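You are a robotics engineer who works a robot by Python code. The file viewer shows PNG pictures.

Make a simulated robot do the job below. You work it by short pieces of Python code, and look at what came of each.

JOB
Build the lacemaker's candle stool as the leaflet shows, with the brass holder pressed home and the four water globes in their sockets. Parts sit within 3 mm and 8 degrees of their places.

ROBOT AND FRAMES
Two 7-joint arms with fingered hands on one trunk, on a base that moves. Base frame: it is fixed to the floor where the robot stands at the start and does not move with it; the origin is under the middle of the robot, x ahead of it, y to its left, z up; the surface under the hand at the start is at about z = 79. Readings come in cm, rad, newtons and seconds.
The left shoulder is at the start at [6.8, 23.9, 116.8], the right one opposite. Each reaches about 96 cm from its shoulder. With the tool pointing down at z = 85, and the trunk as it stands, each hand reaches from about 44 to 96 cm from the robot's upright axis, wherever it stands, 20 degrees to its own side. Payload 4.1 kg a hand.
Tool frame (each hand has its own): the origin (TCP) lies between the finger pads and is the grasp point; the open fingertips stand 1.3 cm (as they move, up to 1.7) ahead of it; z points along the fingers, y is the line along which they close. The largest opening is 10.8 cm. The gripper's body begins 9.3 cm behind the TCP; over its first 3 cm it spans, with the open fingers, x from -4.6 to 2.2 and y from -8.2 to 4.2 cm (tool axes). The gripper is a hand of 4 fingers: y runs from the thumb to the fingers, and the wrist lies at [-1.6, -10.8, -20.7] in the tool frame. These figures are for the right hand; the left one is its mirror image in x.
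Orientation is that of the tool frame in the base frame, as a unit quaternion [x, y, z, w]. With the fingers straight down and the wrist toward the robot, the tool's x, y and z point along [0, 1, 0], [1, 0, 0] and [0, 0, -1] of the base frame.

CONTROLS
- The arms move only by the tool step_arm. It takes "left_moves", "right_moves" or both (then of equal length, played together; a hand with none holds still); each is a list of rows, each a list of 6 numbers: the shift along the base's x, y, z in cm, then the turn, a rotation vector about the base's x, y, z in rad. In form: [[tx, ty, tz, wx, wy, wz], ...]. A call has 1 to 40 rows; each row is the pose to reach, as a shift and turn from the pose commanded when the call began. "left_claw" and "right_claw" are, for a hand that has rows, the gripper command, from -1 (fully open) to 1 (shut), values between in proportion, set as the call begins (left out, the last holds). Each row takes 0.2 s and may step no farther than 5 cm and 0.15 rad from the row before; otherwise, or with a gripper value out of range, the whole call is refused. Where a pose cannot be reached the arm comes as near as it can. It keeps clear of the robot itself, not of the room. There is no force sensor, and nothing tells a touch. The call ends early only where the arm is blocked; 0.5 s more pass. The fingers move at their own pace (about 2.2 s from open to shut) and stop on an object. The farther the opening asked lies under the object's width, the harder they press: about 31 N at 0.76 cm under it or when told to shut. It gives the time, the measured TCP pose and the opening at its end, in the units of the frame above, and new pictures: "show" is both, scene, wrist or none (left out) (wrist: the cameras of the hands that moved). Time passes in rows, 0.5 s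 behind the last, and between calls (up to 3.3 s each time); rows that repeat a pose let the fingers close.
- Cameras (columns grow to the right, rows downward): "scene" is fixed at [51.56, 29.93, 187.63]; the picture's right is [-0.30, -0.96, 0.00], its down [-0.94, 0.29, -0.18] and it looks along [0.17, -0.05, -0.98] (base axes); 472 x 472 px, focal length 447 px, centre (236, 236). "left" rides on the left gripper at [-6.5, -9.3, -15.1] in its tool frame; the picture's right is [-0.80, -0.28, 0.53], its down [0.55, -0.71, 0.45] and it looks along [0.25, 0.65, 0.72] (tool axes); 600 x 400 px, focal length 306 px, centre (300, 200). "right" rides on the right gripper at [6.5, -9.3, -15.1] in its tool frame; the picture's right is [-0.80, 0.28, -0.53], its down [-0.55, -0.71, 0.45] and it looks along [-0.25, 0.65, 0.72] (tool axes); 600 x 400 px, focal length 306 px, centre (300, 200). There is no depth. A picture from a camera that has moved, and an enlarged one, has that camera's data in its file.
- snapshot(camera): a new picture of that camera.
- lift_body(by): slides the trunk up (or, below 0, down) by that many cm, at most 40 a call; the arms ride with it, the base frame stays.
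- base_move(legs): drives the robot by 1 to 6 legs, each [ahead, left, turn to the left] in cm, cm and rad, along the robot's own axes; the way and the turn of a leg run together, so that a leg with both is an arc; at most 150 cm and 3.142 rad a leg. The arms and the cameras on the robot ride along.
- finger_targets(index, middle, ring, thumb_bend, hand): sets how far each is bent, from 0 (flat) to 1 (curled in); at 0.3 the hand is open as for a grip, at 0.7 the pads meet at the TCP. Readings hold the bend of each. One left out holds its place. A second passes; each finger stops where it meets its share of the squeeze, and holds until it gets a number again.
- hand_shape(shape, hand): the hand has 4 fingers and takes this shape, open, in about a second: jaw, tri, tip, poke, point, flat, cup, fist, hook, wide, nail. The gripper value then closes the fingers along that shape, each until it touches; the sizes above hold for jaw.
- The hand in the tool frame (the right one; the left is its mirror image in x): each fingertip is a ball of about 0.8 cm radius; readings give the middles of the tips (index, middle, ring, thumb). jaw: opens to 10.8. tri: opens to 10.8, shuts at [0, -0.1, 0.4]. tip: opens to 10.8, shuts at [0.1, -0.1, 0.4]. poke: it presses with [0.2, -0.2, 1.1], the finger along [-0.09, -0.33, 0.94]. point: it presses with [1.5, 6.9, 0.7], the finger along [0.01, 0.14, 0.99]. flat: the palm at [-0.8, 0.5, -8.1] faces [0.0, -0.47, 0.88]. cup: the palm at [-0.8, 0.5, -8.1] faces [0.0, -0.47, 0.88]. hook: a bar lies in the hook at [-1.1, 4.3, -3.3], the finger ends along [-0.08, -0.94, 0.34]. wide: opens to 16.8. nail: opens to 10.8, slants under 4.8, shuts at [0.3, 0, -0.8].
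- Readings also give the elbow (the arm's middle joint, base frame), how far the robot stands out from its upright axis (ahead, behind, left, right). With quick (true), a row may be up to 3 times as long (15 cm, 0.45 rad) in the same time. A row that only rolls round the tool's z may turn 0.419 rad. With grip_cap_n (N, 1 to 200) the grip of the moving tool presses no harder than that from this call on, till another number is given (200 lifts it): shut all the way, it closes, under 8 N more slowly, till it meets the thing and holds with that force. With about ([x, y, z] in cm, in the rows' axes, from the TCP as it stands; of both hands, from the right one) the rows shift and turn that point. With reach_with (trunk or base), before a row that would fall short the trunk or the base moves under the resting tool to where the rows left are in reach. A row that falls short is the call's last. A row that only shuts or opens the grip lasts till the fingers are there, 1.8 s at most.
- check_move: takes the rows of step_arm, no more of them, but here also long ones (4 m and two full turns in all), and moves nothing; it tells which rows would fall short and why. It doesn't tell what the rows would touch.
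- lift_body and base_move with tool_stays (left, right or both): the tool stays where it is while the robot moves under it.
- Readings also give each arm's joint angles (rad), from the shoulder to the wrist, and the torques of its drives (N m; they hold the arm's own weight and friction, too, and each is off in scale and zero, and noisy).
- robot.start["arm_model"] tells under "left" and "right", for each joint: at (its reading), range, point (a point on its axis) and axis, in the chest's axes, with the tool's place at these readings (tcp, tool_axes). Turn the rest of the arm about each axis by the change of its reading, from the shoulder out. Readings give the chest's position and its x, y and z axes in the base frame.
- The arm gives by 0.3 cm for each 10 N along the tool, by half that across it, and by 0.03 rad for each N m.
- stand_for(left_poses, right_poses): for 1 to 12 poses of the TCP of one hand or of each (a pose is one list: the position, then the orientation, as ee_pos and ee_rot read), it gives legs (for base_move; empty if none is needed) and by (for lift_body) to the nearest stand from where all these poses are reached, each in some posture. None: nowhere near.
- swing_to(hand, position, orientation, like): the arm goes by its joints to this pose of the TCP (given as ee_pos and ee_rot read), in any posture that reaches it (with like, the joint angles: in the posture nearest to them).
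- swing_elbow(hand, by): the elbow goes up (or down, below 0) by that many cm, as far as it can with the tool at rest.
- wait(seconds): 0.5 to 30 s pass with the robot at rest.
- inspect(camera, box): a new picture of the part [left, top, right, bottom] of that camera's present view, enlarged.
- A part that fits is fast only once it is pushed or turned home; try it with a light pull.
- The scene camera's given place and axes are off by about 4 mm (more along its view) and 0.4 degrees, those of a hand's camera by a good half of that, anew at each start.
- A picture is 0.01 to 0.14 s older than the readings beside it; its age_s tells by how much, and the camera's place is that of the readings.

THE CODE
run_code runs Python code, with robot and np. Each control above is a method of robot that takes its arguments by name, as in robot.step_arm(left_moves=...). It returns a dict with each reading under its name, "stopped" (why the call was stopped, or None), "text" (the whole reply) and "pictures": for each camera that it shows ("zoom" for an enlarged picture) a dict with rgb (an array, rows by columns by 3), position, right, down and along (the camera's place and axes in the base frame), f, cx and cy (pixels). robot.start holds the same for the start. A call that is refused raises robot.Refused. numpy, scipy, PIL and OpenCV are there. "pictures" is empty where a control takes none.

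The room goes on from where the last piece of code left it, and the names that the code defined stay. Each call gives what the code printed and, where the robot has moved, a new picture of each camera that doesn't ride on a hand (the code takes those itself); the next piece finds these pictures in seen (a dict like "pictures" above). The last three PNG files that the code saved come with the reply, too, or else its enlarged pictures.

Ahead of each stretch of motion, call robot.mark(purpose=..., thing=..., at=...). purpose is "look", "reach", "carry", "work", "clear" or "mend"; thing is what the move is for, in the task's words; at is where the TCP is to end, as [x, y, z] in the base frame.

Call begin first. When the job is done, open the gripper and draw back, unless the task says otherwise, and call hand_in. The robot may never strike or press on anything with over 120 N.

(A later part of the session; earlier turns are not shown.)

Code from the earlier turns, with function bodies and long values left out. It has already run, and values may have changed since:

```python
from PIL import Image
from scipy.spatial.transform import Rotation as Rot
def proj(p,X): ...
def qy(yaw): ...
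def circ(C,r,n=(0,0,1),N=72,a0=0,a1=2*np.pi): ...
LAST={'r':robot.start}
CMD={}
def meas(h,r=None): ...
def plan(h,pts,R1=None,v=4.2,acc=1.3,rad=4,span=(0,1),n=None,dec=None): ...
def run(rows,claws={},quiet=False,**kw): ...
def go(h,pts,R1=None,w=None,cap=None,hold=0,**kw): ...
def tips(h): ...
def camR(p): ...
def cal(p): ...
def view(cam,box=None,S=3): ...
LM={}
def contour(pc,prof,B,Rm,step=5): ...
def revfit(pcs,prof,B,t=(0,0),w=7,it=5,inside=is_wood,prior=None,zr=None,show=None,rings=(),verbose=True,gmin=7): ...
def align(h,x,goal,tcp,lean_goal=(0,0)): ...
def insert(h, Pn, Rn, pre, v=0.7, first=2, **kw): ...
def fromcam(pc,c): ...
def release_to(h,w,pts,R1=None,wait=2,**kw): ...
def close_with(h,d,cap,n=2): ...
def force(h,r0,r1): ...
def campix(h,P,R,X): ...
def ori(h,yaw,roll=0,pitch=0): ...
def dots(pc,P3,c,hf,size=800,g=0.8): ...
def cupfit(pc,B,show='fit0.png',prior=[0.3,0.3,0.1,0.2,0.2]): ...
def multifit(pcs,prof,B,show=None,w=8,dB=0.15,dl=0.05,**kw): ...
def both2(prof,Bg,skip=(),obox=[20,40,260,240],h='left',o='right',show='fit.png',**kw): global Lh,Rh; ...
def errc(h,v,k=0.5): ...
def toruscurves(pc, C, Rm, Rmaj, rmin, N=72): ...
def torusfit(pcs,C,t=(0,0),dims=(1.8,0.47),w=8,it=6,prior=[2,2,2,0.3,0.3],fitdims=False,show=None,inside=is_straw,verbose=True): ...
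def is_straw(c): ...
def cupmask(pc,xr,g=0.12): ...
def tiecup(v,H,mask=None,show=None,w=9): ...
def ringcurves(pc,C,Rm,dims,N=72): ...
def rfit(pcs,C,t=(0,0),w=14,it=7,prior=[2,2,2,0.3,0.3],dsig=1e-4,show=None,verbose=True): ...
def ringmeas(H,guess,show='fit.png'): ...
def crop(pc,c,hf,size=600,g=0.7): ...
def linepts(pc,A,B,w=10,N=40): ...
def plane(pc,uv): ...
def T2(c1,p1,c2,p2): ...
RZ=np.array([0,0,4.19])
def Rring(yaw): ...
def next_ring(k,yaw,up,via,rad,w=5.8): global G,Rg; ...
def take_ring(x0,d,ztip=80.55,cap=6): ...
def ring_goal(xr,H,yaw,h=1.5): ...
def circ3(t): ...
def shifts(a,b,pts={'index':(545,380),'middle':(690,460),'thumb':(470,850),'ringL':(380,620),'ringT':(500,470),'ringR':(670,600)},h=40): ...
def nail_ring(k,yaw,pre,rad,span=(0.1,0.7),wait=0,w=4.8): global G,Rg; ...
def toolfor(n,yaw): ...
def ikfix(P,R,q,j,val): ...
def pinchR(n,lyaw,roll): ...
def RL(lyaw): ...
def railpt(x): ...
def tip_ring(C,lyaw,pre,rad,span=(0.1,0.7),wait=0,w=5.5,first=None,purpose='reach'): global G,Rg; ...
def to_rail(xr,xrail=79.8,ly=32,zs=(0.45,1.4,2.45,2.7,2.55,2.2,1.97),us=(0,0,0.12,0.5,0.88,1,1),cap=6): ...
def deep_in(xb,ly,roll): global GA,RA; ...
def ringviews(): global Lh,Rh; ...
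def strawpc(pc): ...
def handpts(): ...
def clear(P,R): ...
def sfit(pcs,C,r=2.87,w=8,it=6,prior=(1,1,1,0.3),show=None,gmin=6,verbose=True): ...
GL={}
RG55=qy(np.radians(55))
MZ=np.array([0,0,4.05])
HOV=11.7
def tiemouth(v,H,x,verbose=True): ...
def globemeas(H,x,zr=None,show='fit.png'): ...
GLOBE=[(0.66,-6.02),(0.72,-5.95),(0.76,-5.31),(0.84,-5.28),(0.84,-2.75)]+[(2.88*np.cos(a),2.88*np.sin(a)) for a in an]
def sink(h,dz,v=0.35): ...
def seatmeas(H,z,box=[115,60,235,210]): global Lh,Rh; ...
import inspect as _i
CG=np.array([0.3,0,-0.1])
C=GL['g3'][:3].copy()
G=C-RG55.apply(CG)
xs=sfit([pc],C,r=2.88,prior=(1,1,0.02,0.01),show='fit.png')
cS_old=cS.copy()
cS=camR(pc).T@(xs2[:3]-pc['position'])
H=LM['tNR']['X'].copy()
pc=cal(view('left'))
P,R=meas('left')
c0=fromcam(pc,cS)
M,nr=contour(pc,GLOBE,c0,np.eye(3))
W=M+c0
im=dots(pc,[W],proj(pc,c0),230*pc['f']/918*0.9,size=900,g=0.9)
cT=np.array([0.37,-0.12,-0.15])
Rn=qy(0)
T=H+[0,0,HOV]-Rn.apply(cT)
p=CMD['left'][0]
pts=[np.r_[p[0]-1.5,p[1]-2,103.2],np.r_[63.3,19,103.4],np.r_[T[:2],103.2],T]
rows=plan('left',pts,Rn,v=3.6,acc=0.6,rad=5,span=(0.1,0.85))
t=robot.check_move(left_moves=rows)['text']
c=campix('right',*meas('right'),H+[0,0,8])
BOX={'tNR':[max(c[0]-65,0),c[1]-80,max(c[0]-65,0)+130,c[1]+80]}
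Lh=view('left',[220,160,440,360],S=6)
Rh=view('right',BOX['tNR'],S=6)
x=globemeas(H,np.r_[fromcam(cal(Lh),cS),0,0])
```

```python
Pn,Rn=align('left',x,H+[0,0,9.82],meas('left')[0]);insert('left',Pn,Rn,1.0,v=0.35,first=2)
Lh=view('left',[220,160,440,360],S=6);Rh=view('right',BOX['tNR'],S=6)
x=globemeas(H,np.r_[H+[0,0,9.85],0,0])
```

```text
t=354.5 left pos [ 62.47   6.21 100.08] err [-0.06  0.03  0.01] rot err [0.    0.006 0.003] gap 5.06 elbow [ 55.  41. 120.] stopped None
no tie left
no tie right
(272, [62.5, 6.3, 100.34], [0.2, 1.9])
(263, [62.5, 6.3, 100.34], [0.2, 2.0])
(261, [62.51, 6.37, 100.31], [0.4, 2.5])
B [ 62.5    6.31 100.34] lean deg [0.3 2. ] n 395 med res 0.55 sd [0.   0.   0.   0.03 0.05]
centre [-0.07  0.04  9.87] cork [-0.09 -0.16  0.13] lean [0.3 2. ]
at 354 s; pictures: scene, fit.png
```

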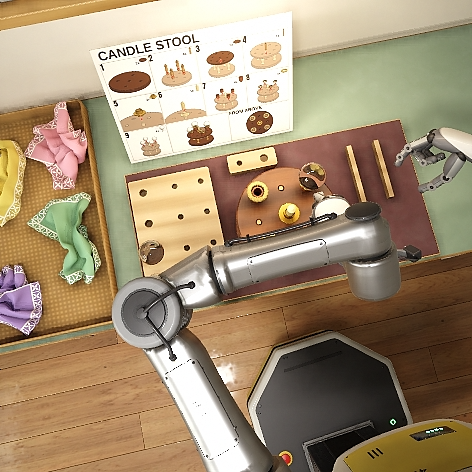

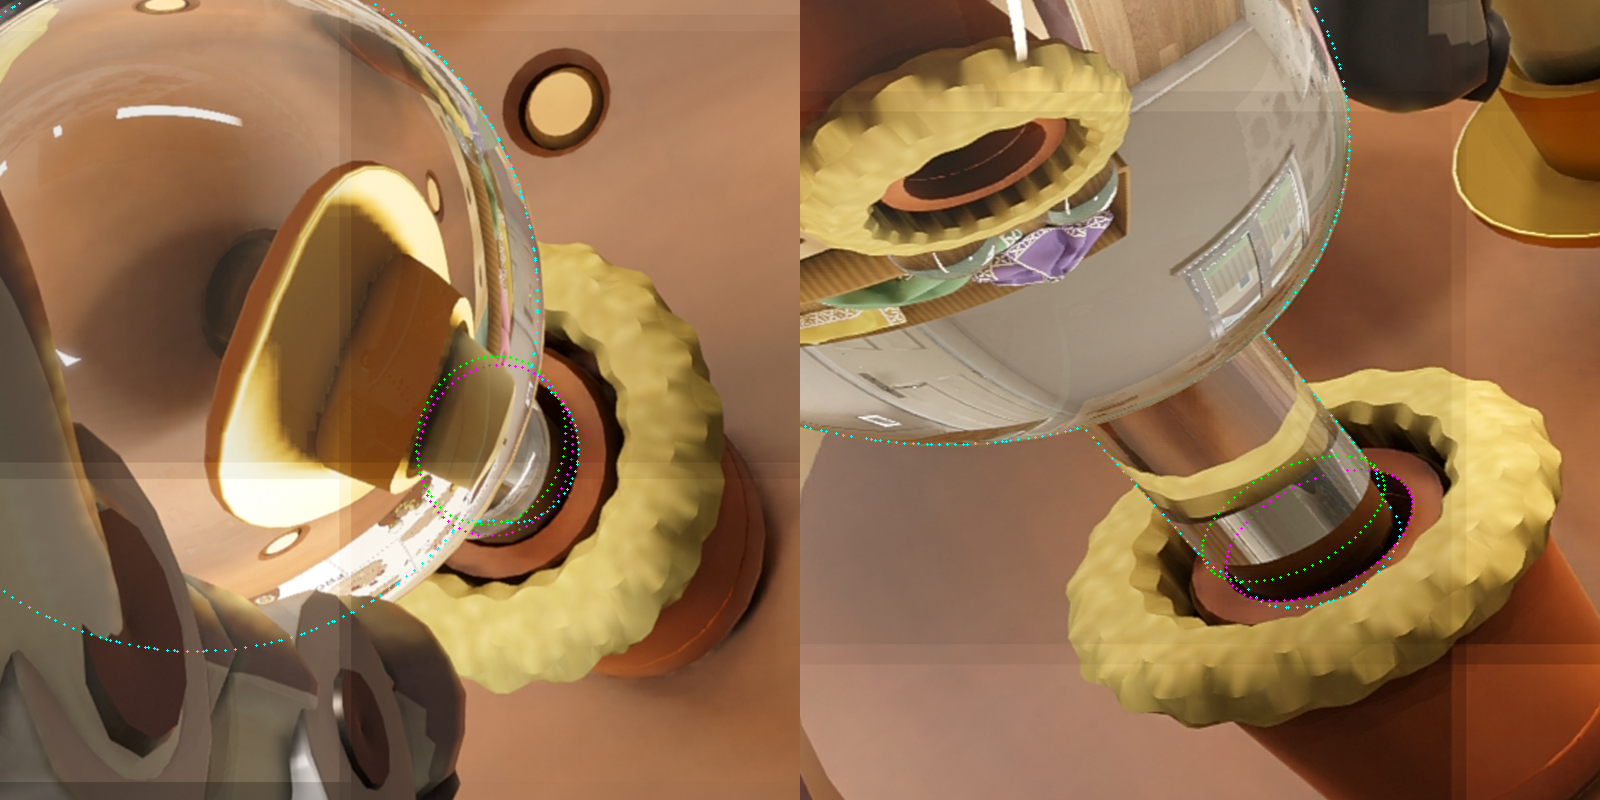

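```python
pr=tiecup(Rh,H,lambda pc:cupmask(pc,np.r_[H+RZ,0,0]))
xr,_=revfit([pr],GLOBE,H+[0,0,9.85],inside=None,prior=[0.1,0.1,0.1,0.01,0.01],w=6,zr=(-5.2,3))
print(xr[:3]-H)
pl=cal(Lh)
tiles=[]
for pc in (pl,pr):
    c=proj(pc,H+MZ+[0,0,0.4]);hf=np.linalg.norm(proj(pc,H+MZ+pc['right']*1.9)-proj(pc,H+MZ))
    tiles.append(crop(pc,c,hf,size=800,g=0.6) if 'size' in _i.signature(crop).parameters else crop(pc,c,hf,g=0.6))
Image.fromarray(np.hstack(tiles)).save('a.png')
tiles=[]
for pc in (pl,pr):
    c=proj(pc,H+MZ+[0,0,0.4]);hf=np.linalg.norm(proj(pc,H+MZ+pc['right']*1.9)-proj(pc,H+MZ))
    Cc=H+[0,0,9.85];M,nr=contour(pc,GLOBE,Cc,np.eye(3))
    tiles.append(dots(pc,[M+Cc,circ(H+MZ,0.89),circ(Cc+[0,0,-5.28],0.84)],c,hf,size=800,g=0.6))
Image.fromarray(np.hstack(tiles)).save('b.png')
print(GLOBE)
```

```text
tie right [ 0.01 -0.06 -0.  ]
B [ 62.51   6.18 100.37] lean deg [0.1 0.1] n 234 med res 0.31 sd [0.   0.01 0.01 0.06 0.48]
[-0.067 -0.086  9.903]
[(0.66, -6.02), (0.72, -5.95), (0.76, -5.31), (0.84, -5.28), (0.84, -2.75), (np.float64(0.8612374816975297), np.float64(-2.7482121461268774)), (np.float64(1.098353989215526), np.float64(-2.6623332838648017)), (np.float64(1.3270485887586743), np.float64(-2.556040305447786)), (np.float64(1.5455677064422235), np.float64(-2.43014823926503)), (np.float64(1.7522357914711268), np.float64(-2.285622394685429)), (np.float64(1.9454681638510072), np.float64(-2.1235709603029966)), (np.float64(2.1237831653242147), np.float64(-1.9452365066195574)), (np.float64(2.285813520360558), np.float64(-1.7519864583200615)), (np.float64(2.4303168200894474), np.float64(-1.5453026091967608)), (np.float64(2.556185048785235), np.float64(-1.3267697601192243)), (np.float64(2.6624530798590067), np.float64(-1.0980635671714496)), (np.float64(2.7483060762116485),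 np.float64(-0.8609376931335582)), (np.float64(2.8130857382041126), np.float64(-0.6172103608273461)), (np.float64(2.856295351336976), np.float64(-0.36875041143133414)), (np.float64(2.877603594934932), np.float64(-0.11746297466671757)), (np.float64(2.8768470826321546), np.float64(0.13472513926829002)), (np.float64(2.8540316151787284), np.float64(0.38588021400468125)), (np.float64(2.8093321359619243), np.float64(0.6340764542636891)), (np.float64(2.743091389583377), np.float64(0.8774107523808546)), (np.float64(2.6558172937778632), np.float64(1.1140172808670545)), (np.float64(2.548179044825161), np.float64(1.342081799114319)), (np.float64(2.421001986317733), np.float64(1.5598555645461512)), (np.float64(2.2752612806292545), np.float64(1.7656687415450623)), (np.float64(2.1120744316096243), np.float64(1.9579432053409727)), (np.float64(1.9326927158405656), np.float64(2.135204642683417)), (np.float64(1.7384915881548655), np.float64(2.2960938565125715)), (np.float64(1.5309601349873545), np.float64(2.4393771879476738)), (np.float64(1.3116896564267309), np.float64(2.563955975679599)), (np.float64(1.082361464518266), np.float64(2.6688749802352816)), (np.float64(0.8447339913769765), np.float64(2.753329708518818)), (np.float64(0.6006293059630874), np.float64(2.816672582466464)), (np.float64(0.3519191429058483), np.float64(2.858417904515785)), (np.float64(0.10051055050320311), np.float64(2.878245581814996))]
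at 354 s; pictures: a.png, b.png
```

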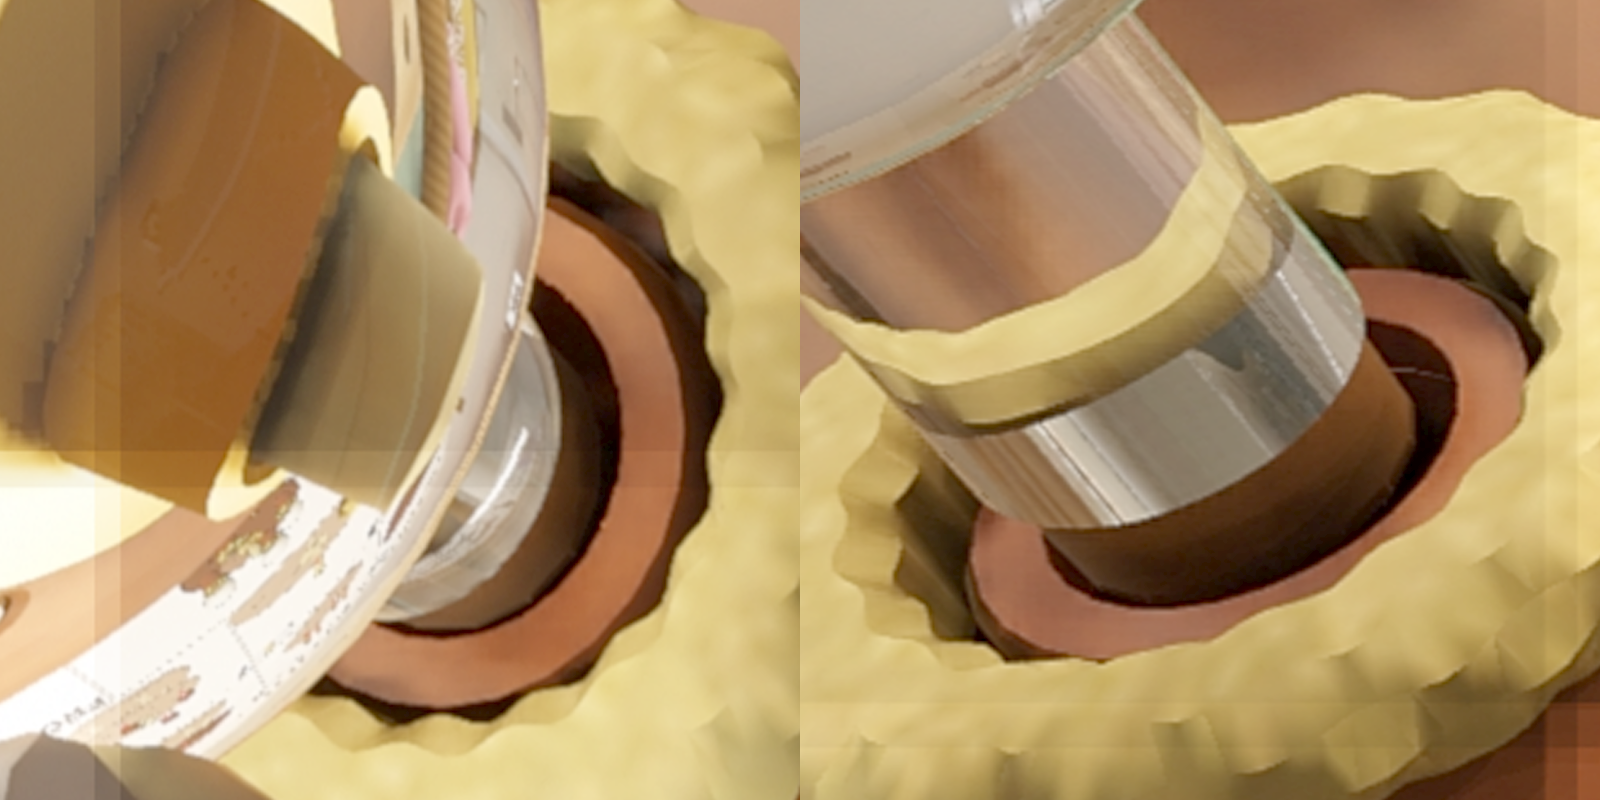

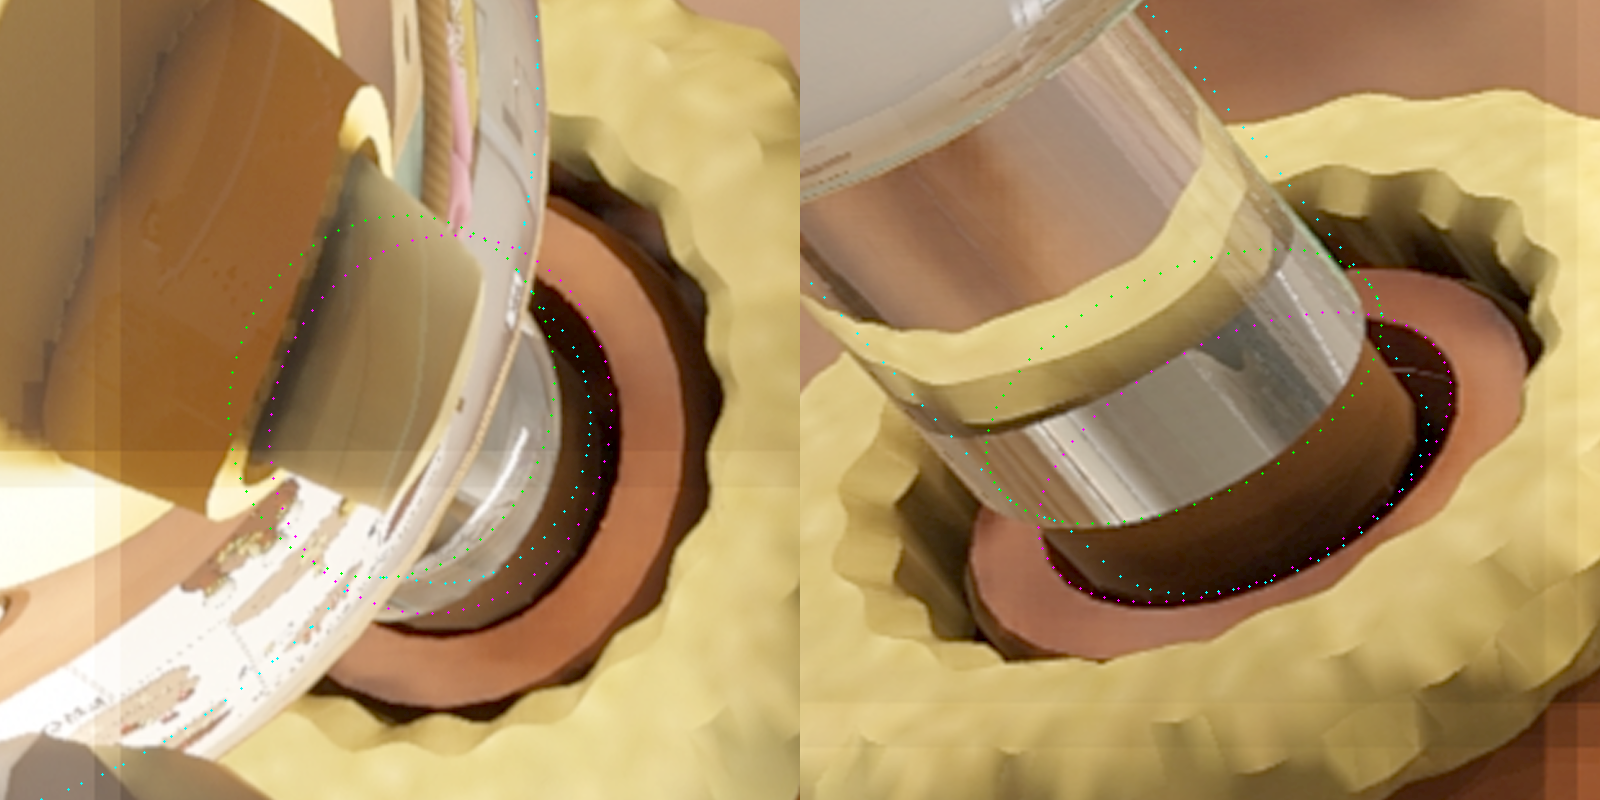

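```python
r0=LAST['r']
r1=run({'left':[[0.07,0,-0.3,0,0,0],[0.07,0,-0.65,0,0,0],[0.07,0,-1.0,0,0,0]]});F=force('left',r0,r1);print(F,tips('left')[[0,1,3]].tolist())
assert F[2]>-5
F=sink('left',1.9)
c=campix('right',*meas('right'),H+[0,0,5.5]);print(c)
zz=seatmeas(H,7.05,[0,115,140,275])
```

```text
t=355.6 left pos [62.64  6.   99.05] err [ 0.04 -0.18 -0.02] rot err [0.    0.006 0.003] gap 5.06 elbow [ 55.  41. 120.] stopped None
[ 0.049  0.34  -0.774] [[-0.89, 3.07, 0.41], [0.88, 3.22, 0.42], [0.35, -3.63, 0.34]]
t=357.3 left pos [62.64  6.15 97.13] err [ 0.04 -0.03 -0.04] rot err [-0.001  0.005  0.003] gap 5.05 elbow [ 55.  41. 118.] stopped None
force [-0.425 -0.12  -4.453] [[-0.89, 3.07, 0.41], [0.88, 3.22, 0.42], [0.35, -3.63, 0.34]]
[73, 205]
tie right [ 0.01 -0.08 -0.  ]
sphere [62.59  6.25 97.51  2.89] n 89 inl 75
centre over top [ 0.016 -0.01   7.048]
slip [-0.023 -0.074  0.043]
at 357 s; pictures: scene, fit.png
```

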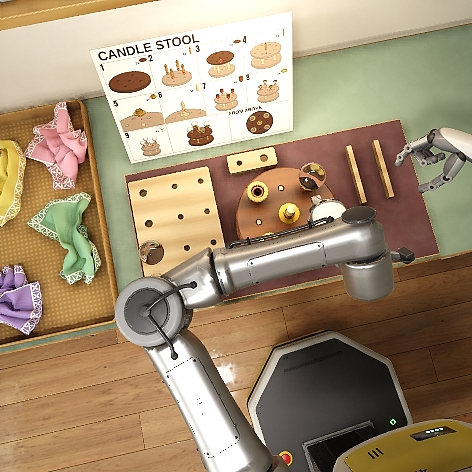

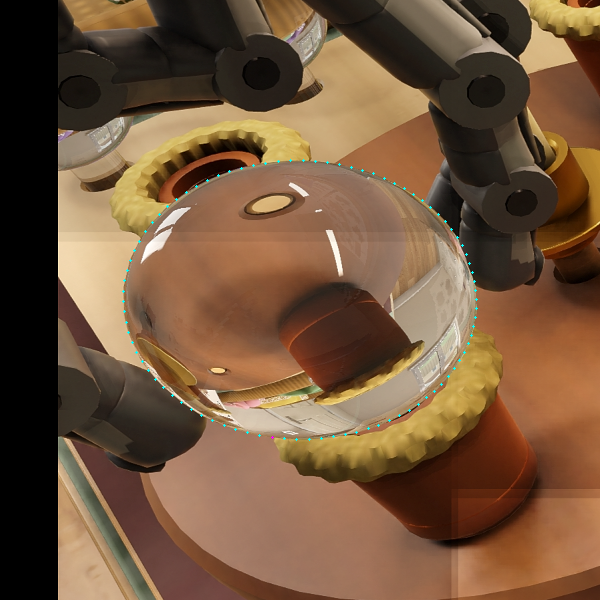

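```python
def nextglobe(k,name,via):
    global C,G,xs,P,R,pc
    C=GL[k][:3]+[-0.05,0.15,0];G=C-RG55.apply(CG)
    p=CMD['left'][0]
    robot.mark(purpose='reach',thing=name,at=[float(v) for v in G])
    pts=[np.r_[p[:2],103.6]]+via+[np.r_[G[:2],99],G]
    r=release_to('left',7.2,pts,RG55,wait=3,v=3.8,acc=0.9,dec=0.45,rad=3,span=(0.22,0.72))
    pc=cal(view('left'))
    xs=sfit([pc],C,r=2.88,prior=(1,1,0.02,0.01),show='fit.png')
    P,R=meas('left');print('centre in tool',R.inv().apply(xs[:3]-P),xs[:3]-C)
    Rh=view('right',[0,40,260,300],S=4);Image.fromarray(Rh['rgb']).save('b.png')
nextglobe('g2','third water globe',[np.array([65.5,20,103.6])])
```

```text
t=363.7 left pos [71.14 43.33 86.23] err [0.04 0.14 0.01] rot err [ 0.004 -0.001  0.003] gap 7.13 elbow [ 43.  60. 115.] stopped None
sphere [70.95 43.5  86.31  2.86] n 59 inl 50
centre in tool [ 0.251  0.029 -0.076] [ 0.099  0.136 -0.013]
at 364 s; pictures: scene, fit.png, b.png
```

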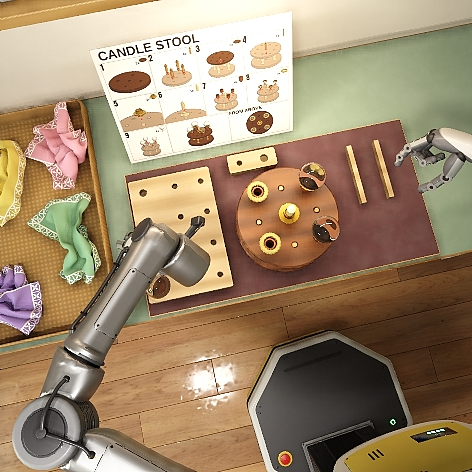

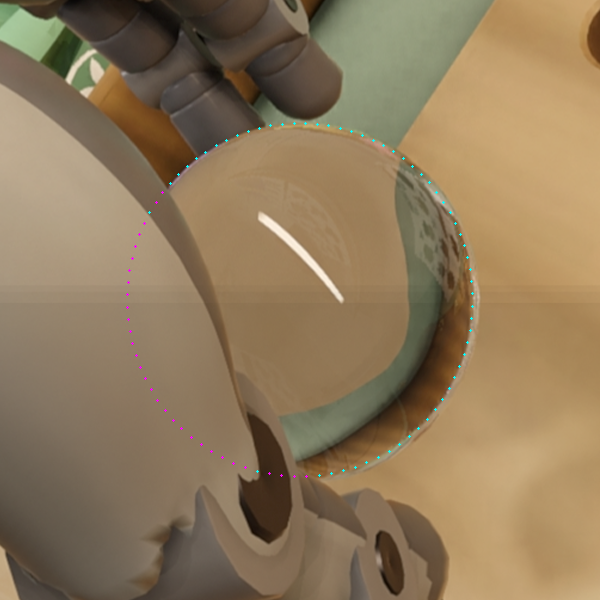

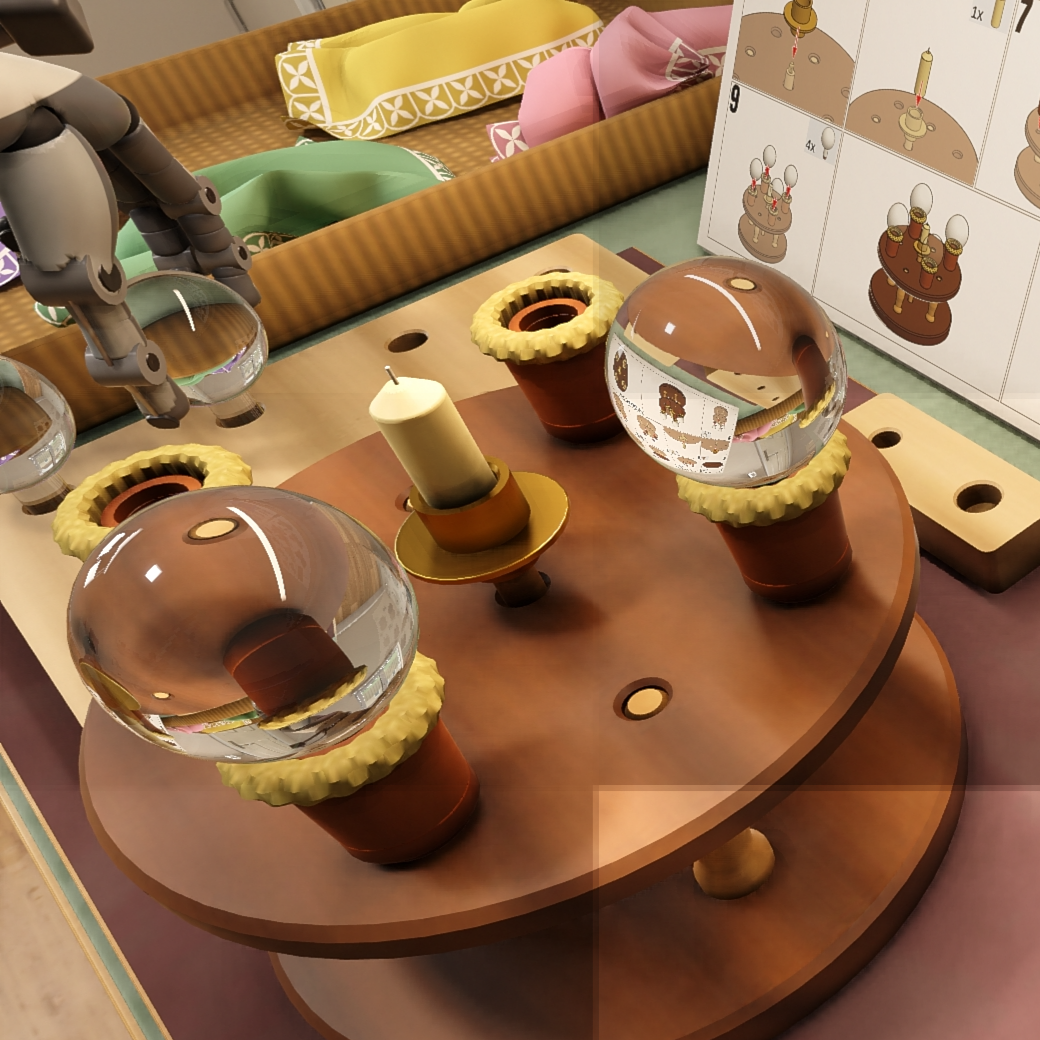

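```python
def takeglobe(cup,name):
    global cS,H,pc,P,R
    ct=R.inv().apply(xs[:3]-P)
    d=0.7*R.apply(ct-np.array([0.33,0,-0.12]));d[2]=0
    r=close_with('left',d,10,n=1)
    pc=cal(view('left'))
    xs2=sfit([pc],xs[:3],r=2.88,prior=(1,1,0.02,0.01))
    P,R=meas('left');ct=R.inv().apply(xs2[:3]-P);print('centre in tool',ct,xs2[:3]-xs[:3])
    cS=camR(pc).T@(xs2[:3]-pc['position']);print(cS,cS_old)
    assert abs(LAST['r']['left_finger_gap']-5.05)<0.15 and np.linalg.norm(cS-cS_old)<0.4
    H=LM[cup]['X'].copy()
    robot.mark(purpose='carry',thing=name,at=[float(v) for v in H+[0,0,6.85]])
    go('left',[CMD['left'][0]+[0,0,5]],acc=0.35,v=1.2)
    pc=cal(view('left'));P,R=meas('left');c0=fromcam(pc,cS)
    M,nr=contour(pc,GLOBE,c0,np.eye(3))
    Image.fromarray(dots(pc,[M+c0],proj(pc,c0),230*pc['f']/918*0.9,size=800,g=0.9)).save('a.png')
    print(tips('left')[[0,1,3]].tolist())
takeglobe('tFL','third water globe')
```

```text
t=366.2 left pos [71.14 43.32 86.24] err [-0.01  0.15  0.02] rot err [ 0.004 -0.001  0.003] gap 5.05 elbow [ 43.  60. 115.] stopped None
[[-0.94, 3.14, 0.35], [0.89, 3.37, 0.38], [2.79, -0.52, -7.14], [0.34, -3.5, 0.25]]
sphere [71.03 43.56 86.29  2.86] n 54 inl 49
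centre in tool [ 0.223  0.134 -0.05 ] [ 0.083  0.06  -0.016]
[-0.098  3.805 18.482] [-0.124  3.903 18.242]
t=368.3 left pos [71.14 43.19 91.18] err [-0.01  0.02 -0.04] rot err [ 0.004 -0.001  0.003] gap 4.95 elbow [ 43.  61. 117.] stopped None
[[-1.04, 3.19, 0.55], [0.89, 3.37, 0.38], [0.34, -3.5, 0.25]]
at 368 s; pictures: scene, a.png
```

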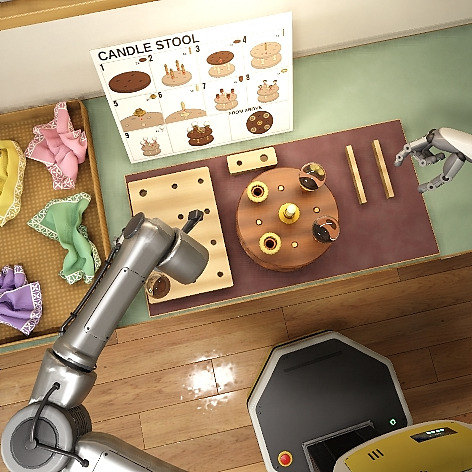

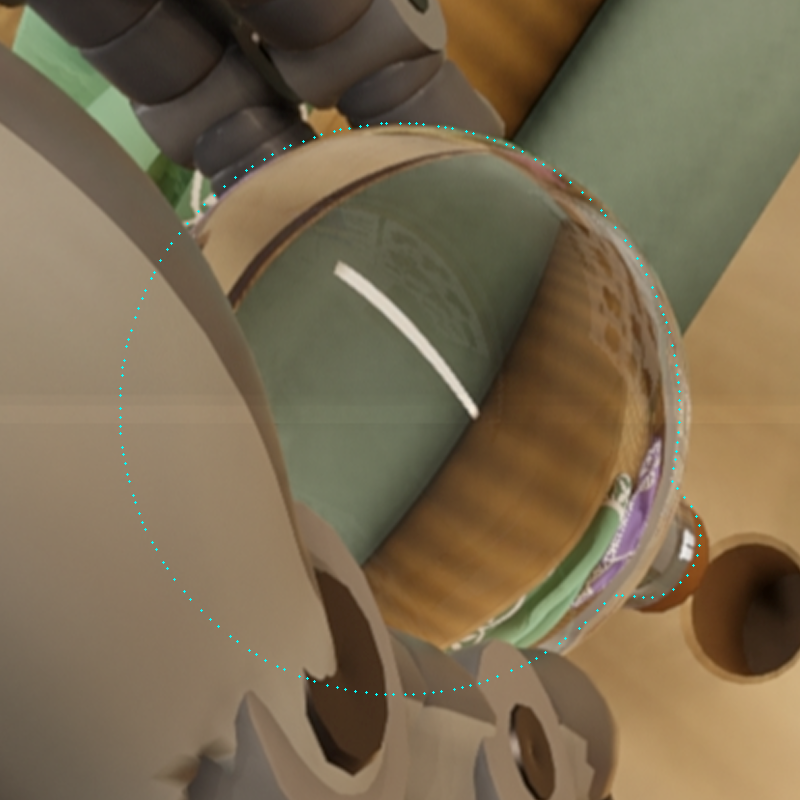

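```python
cT=np.array([0.15,0.2,-0.08]);Rn=qy(0)
T=H+[0,0,HOV]-Rn.apply(cT);p=CMD['left'][0]
pts=[np.r_[p[0]+0.3,p[1]-2,103.2],np.r_[T[0],T[1]+0.5,103.4],T]
rows=plan('left',pts,Rn,v=3.4,acc=0.55,rad=5,span=(0.1,0.88))
t=robot.check_move(left_moves=rows)['text'];print(len(rows),t[:200])
assert 'every row' in t
run({'left':rows})
print(tips('left')[[0,1,3]].tolist())
c=campix('right',*meas('right'),H+[0,0,8]);print(c)
BOX['tFL']=[max(c[0]-55,0),c[1]-65,max(c[0]-55,0)+110,c[1]+75]
Lh=view('left',[220,160,440,360],S=6);Rh=view('right',BOX['tFL'],S=6)
Image.fromarray(Rh['rgb']).save('b.png')
x=globemeas(H,np.r_[fromcam(cal(Lh),cS),0,0])
```

```text
17 every row is in reach
left fingertips at the last pose, as now bent (base frame): [[78.2, 15.6, 101.6], [78.3, 17.5, 101.7], [74.5, 19.4, 109.2], [71.5, 16.9, 101.8]]
t=372.2 left pos [ 74.92  16.44 102.06] err [-0.09 -0.15 -0.03] rot err [-0.001  0.001 -0.   ] gap 4.95 elbow [ 52.  49. 120.] stopped None
[[-0.99, 3.09, 0.44], [0.89, 3.37, 0.38], [0.34, -3.5, 0.25]]
[123, 87]
tie left [-0.02 -0.04 -0.03] 58 res 0.25
tie right [ 0.13 -0.06  0.06] 52 res 0.25
(300, [75.15, 16.61, 102.15], [1.4, -0.2])
(295, [75.15, 16.62, 102.15], [1.4, -0.2])
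(285, [75.15, 16.63, 102.14], [1.5, -0.1])
B [ 75.12  16.57 102.16] lean deg [ 1.2 -0.5] n 445 med res 0.47 sd [0.   0.   0.   0.04 0.04]
centre [-0.08 -0.17 11.68] cork [-0.2  -0.11  1.93] lean [ 1.2 -0.5]
at 372 s; pictures: scene, b.png, fit.png
```

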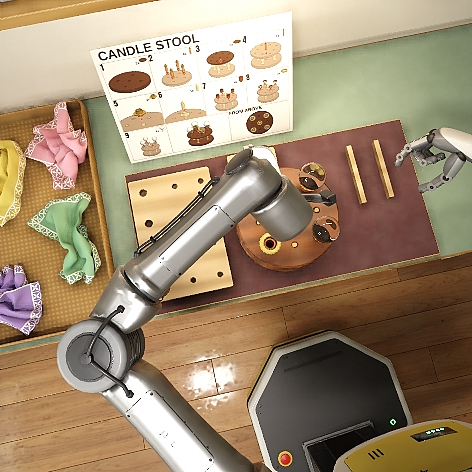

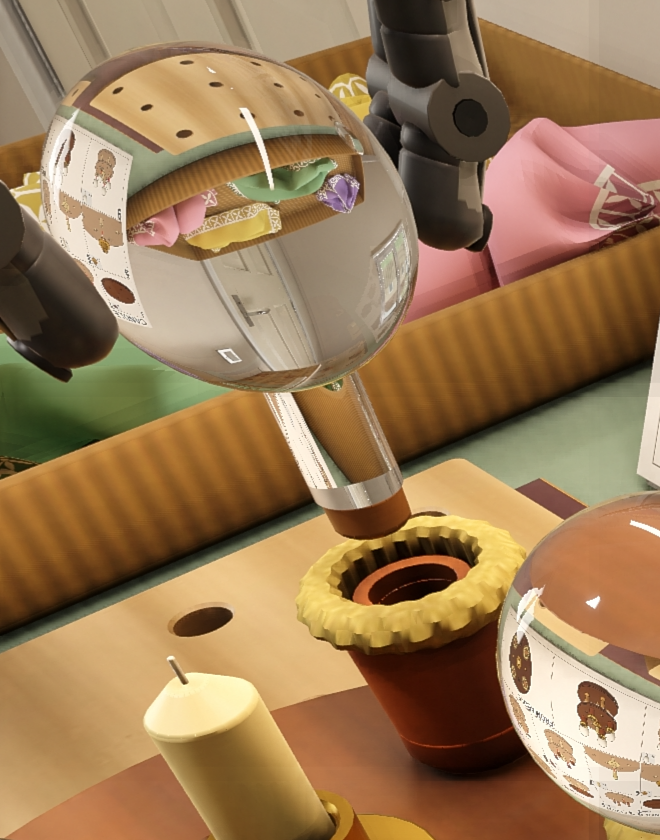

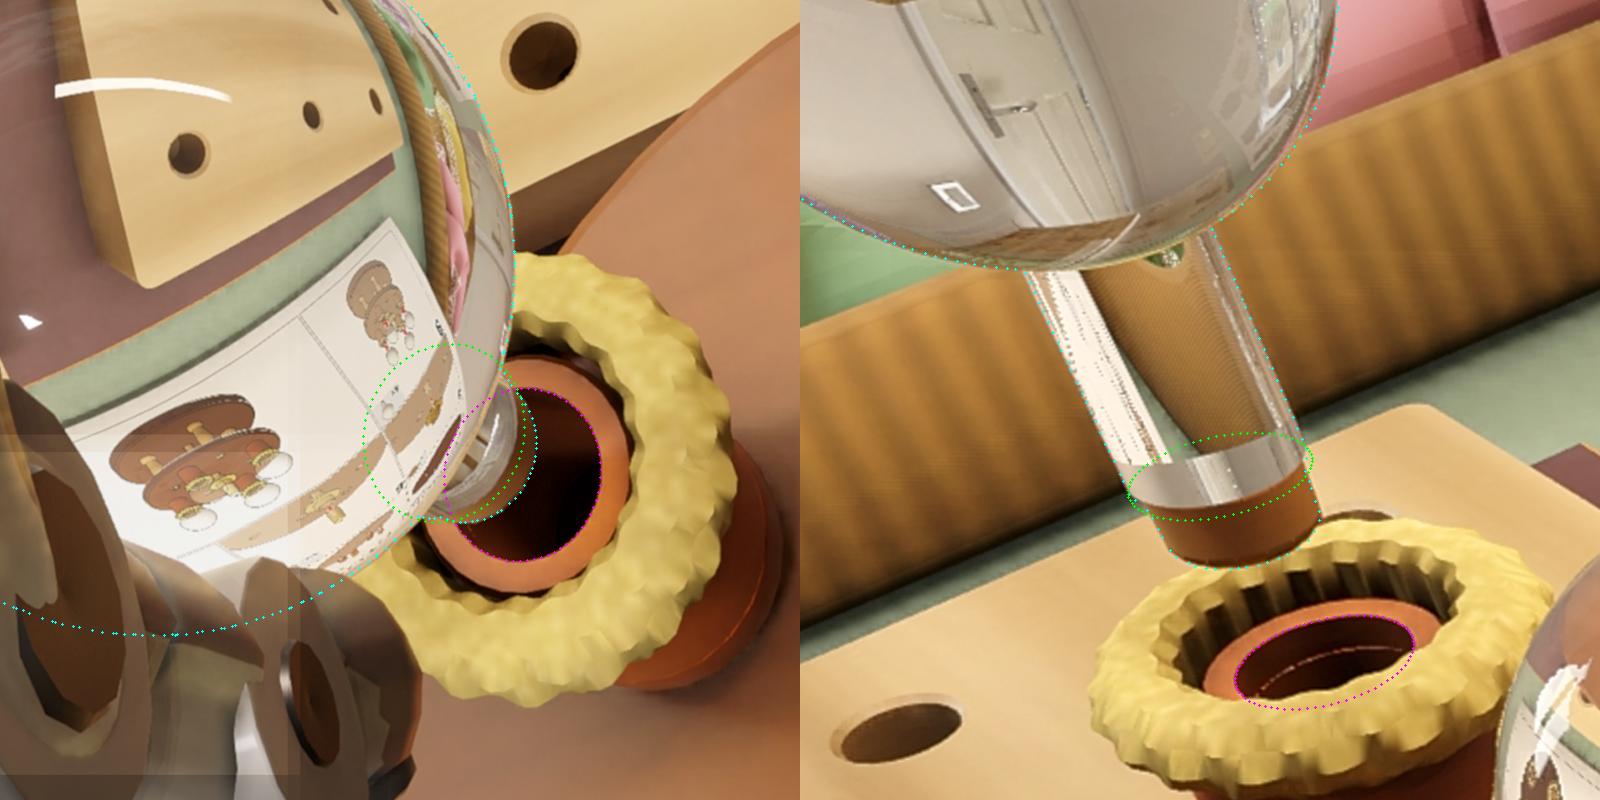

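```python
Pn,Rn=align('left',x,H+[0,0,9.82],meas('left')[0]);insert('left',Pn,Rn,1.0,v=0.35,first=2)
def mouthlook(box):
    global Lh,Rh
    Lh=view('left',[220,160,440,360],S=6);Rh=view('right',box,S=6)
    pr=tiecup(Rh,H,lambda pc:cupmask(pc,np.r_[H+RZ,0,0]))
    xr,_=revfit([pr],GLOBE,H+[0,0,9.85],inside=None,prior=[0.1,0.1,0.1,0.01,0.01],w=6,zr=(-5.2,3));print(xr[:3]-H)
    pl=cal(Lh);tiles=[]
    for pc in (pl,pr):
        c=proj(pc,H+MZ+[0,0,0.4]);hf=np.linalg.norm(proj(pc,H+MZ+pc['right']*1.9)-proj(pc,H+MZ))
        Cc=H+[0,0,9.85];M,nr=contour(pc,GLOBE,Cc,np.eye(3))
        tiles.append(dots(pc,[M+Cc,circ(H+MZ,0.89),circ(Cc+[0,0,-5.28],0.84)],c,hf,size=800,g=0.6))
    Image.fromarray(np.hstack(tiles)).save('b.png')
mouthlook(BOX['tFL'])
```

```text
t=373.7 left pos [ 75.09  16.6  100.25] err [ 0.   -0.16  0.02] rot err [ 0.002 -0.    -0.003] gap 4.95 elbow [ 52.  50. 119.] stopped None
tie right [0.21 0.22 0.  ]
B [ 75.25  16.97 100.3 ] lean deg [-0.1  0.1] n 204 med res 0.28 sd [0.01 0.02 0.01 0.21 0.51]
[0.044 0.228 9.823]
at 374 s; pictures: scene, b.png
```

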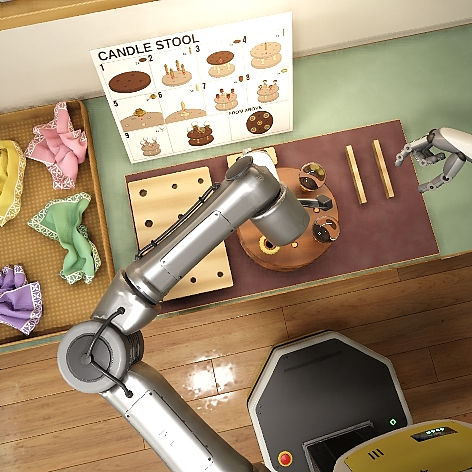

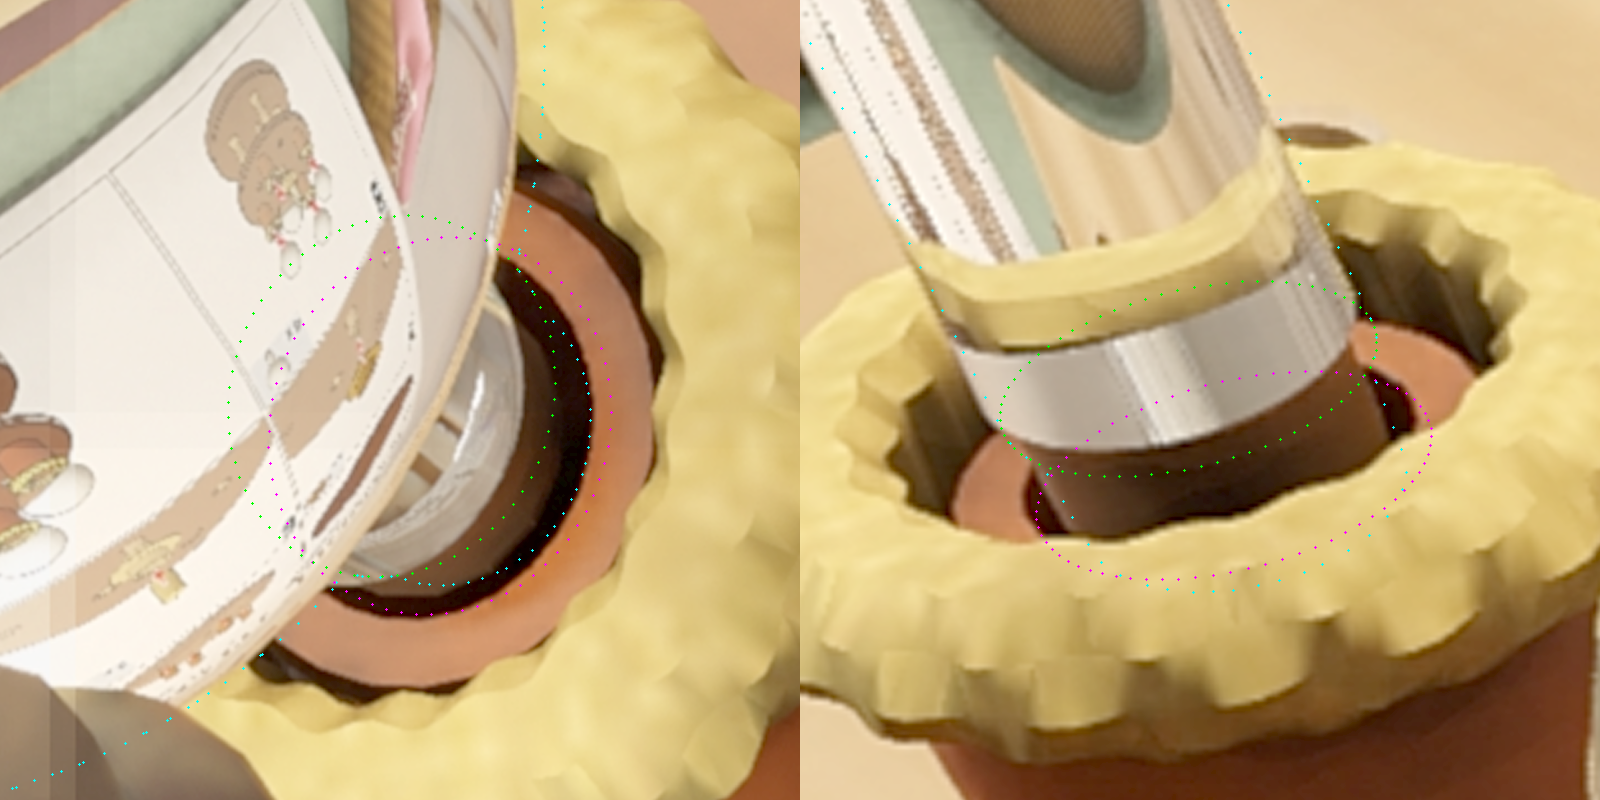

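```python
r0=LAST['r']
r1=run({'left':[[0.02,-0.04,-0.3,0,0,0],[0.02,-0.04,-0.65,0,0,0],[0.02,-0.04,-1.0,0,0,0]]});F=force('left',r0,r1);print(F,tips('left')[[0,1,3]].tolist())
assert F[2]>-5
F=sink('left',1.9)
zz=seatmeas(H,7.05,[75,45,185,175])
```

```text
t=374.8 left pos [75.05 16.62 99.09] err [-0.06 -0.1  -0.14] rot err [ 0.002 -0.    -0.003] gap 4.95 elbow [ 52.  50. 119.] stopped None
[-0.425  1.152  1.375] [[-0.99, 3.09, 0.44], [0.89, 3.37, 0.38], [0.34, -3.5, 0.25]]
t=376.5 left pos [75.09 16.72 97.47] err [-0.02  0.    0.14] rot err [ 0.002 -0.    -0.003] gap 4.98 elbow [ 52.  50. 118.] stopped None
force [ 0.218  0.362 -3.722] [[-0.99, 3.09, 0.44], [0.89, 3.37, 0.38], [0.34, -3.5, 0.25]]
tie right [0.18 0.14 0.  ]
sphere [75.16 16.76 97.6   2.87] n 84 inl 72
centre over top [-0.044  0.023  7.125]
slip [-0.024 -0.028 -0.023]
at 377 s; pictures: scene, fit.png
```

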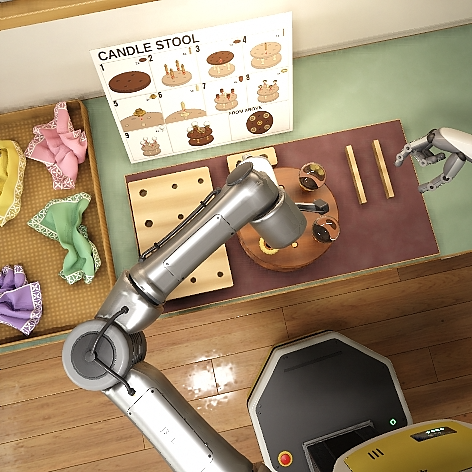

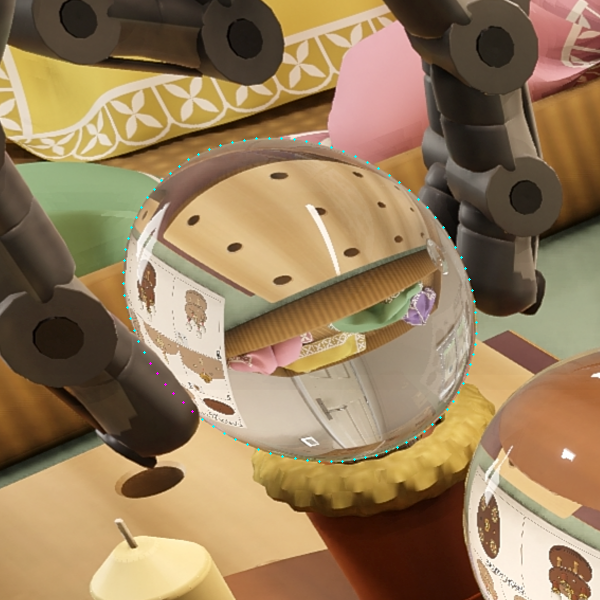

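```python
nextglobe('g1','fourth water globe',[np.array([71.8,24.5,103.4])])
```

```text
t=382.9 left pos [63.24 43.86 86.2 ] err [-0.08 -0.05 -0.02] rot err [-0.002  0.001 -0.003] gap 7.34 elbow [ 39.  64. 116.] stopped None
sphere [63.03 44.25 86.32  2.89] n 57 inl 39
centre in tool [ 0.394  0.194 -0.125] [-0.04   0.166  0.005]
at 383 s; pictures: scene, fit.png, b.png
```

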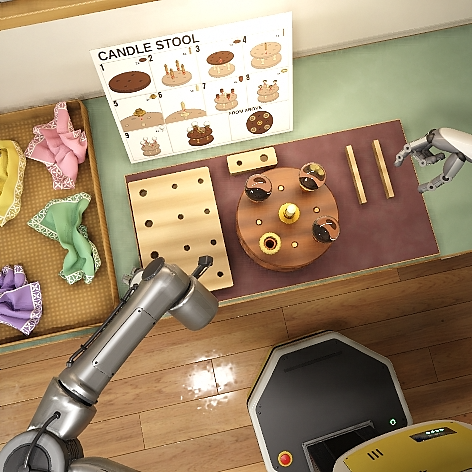

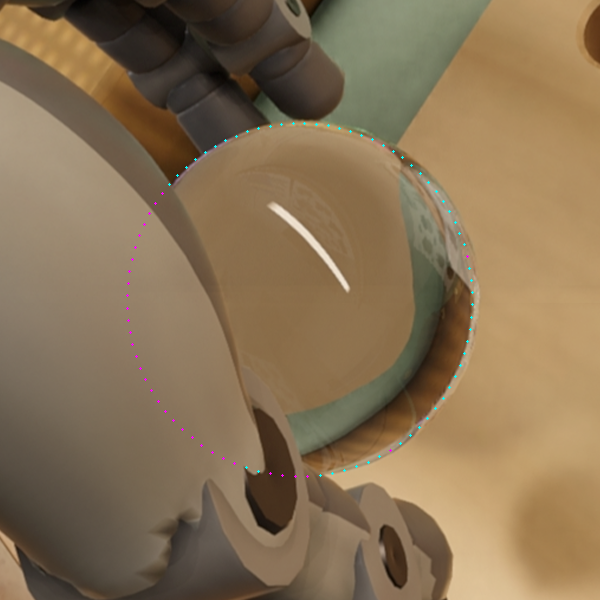

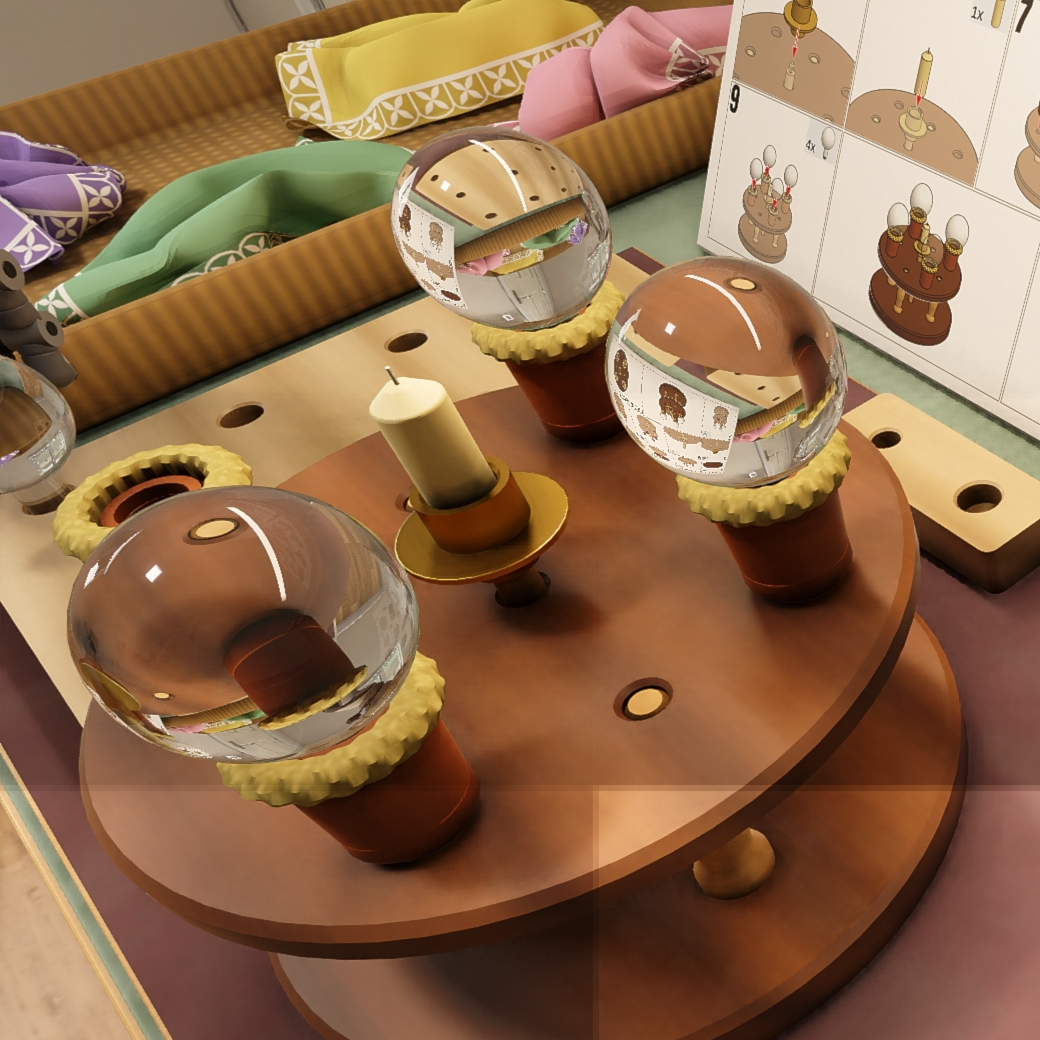

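```python
takeglobe('tNL','fourth water globe')
```

```text
t=384.8 left pos [63.36 44.01 86.1 ] err [ 0.   -0.03 -0.12] rot err [-0.003 -0.001 -0.003] gap 4.96 elbow [ 39.  64. 116.] stopped None
[[-0.95, 3.01, 0.4], [0.88, 3.12, 0.39], [2.7, -0.87, -6.43], [0.42, -3.65, 0.32]]
sphere [63.04 44.06 86.31  2.86] n 54 inl 46
centre in tool [ 0.287 -0.147 -0.208] [ 0.01  -0.19  -0.018]
[-0.025  3.853 18.255] [-0.124  3.903 18.242]
t=386.9 left pos [63.3  43.97 91.22] err [-0.06 -0.07  0.  ] rot err [-0.002  0.001 -0.003] gap 4.92 elbow [ 38.  64. 118.] stopped None
[[-1.03, 2.99, 0.55], [0.88, 3.12, 0.39], [0.42, -3.61, 0.28]]
at 387 s; pictures: scene, a.png
```

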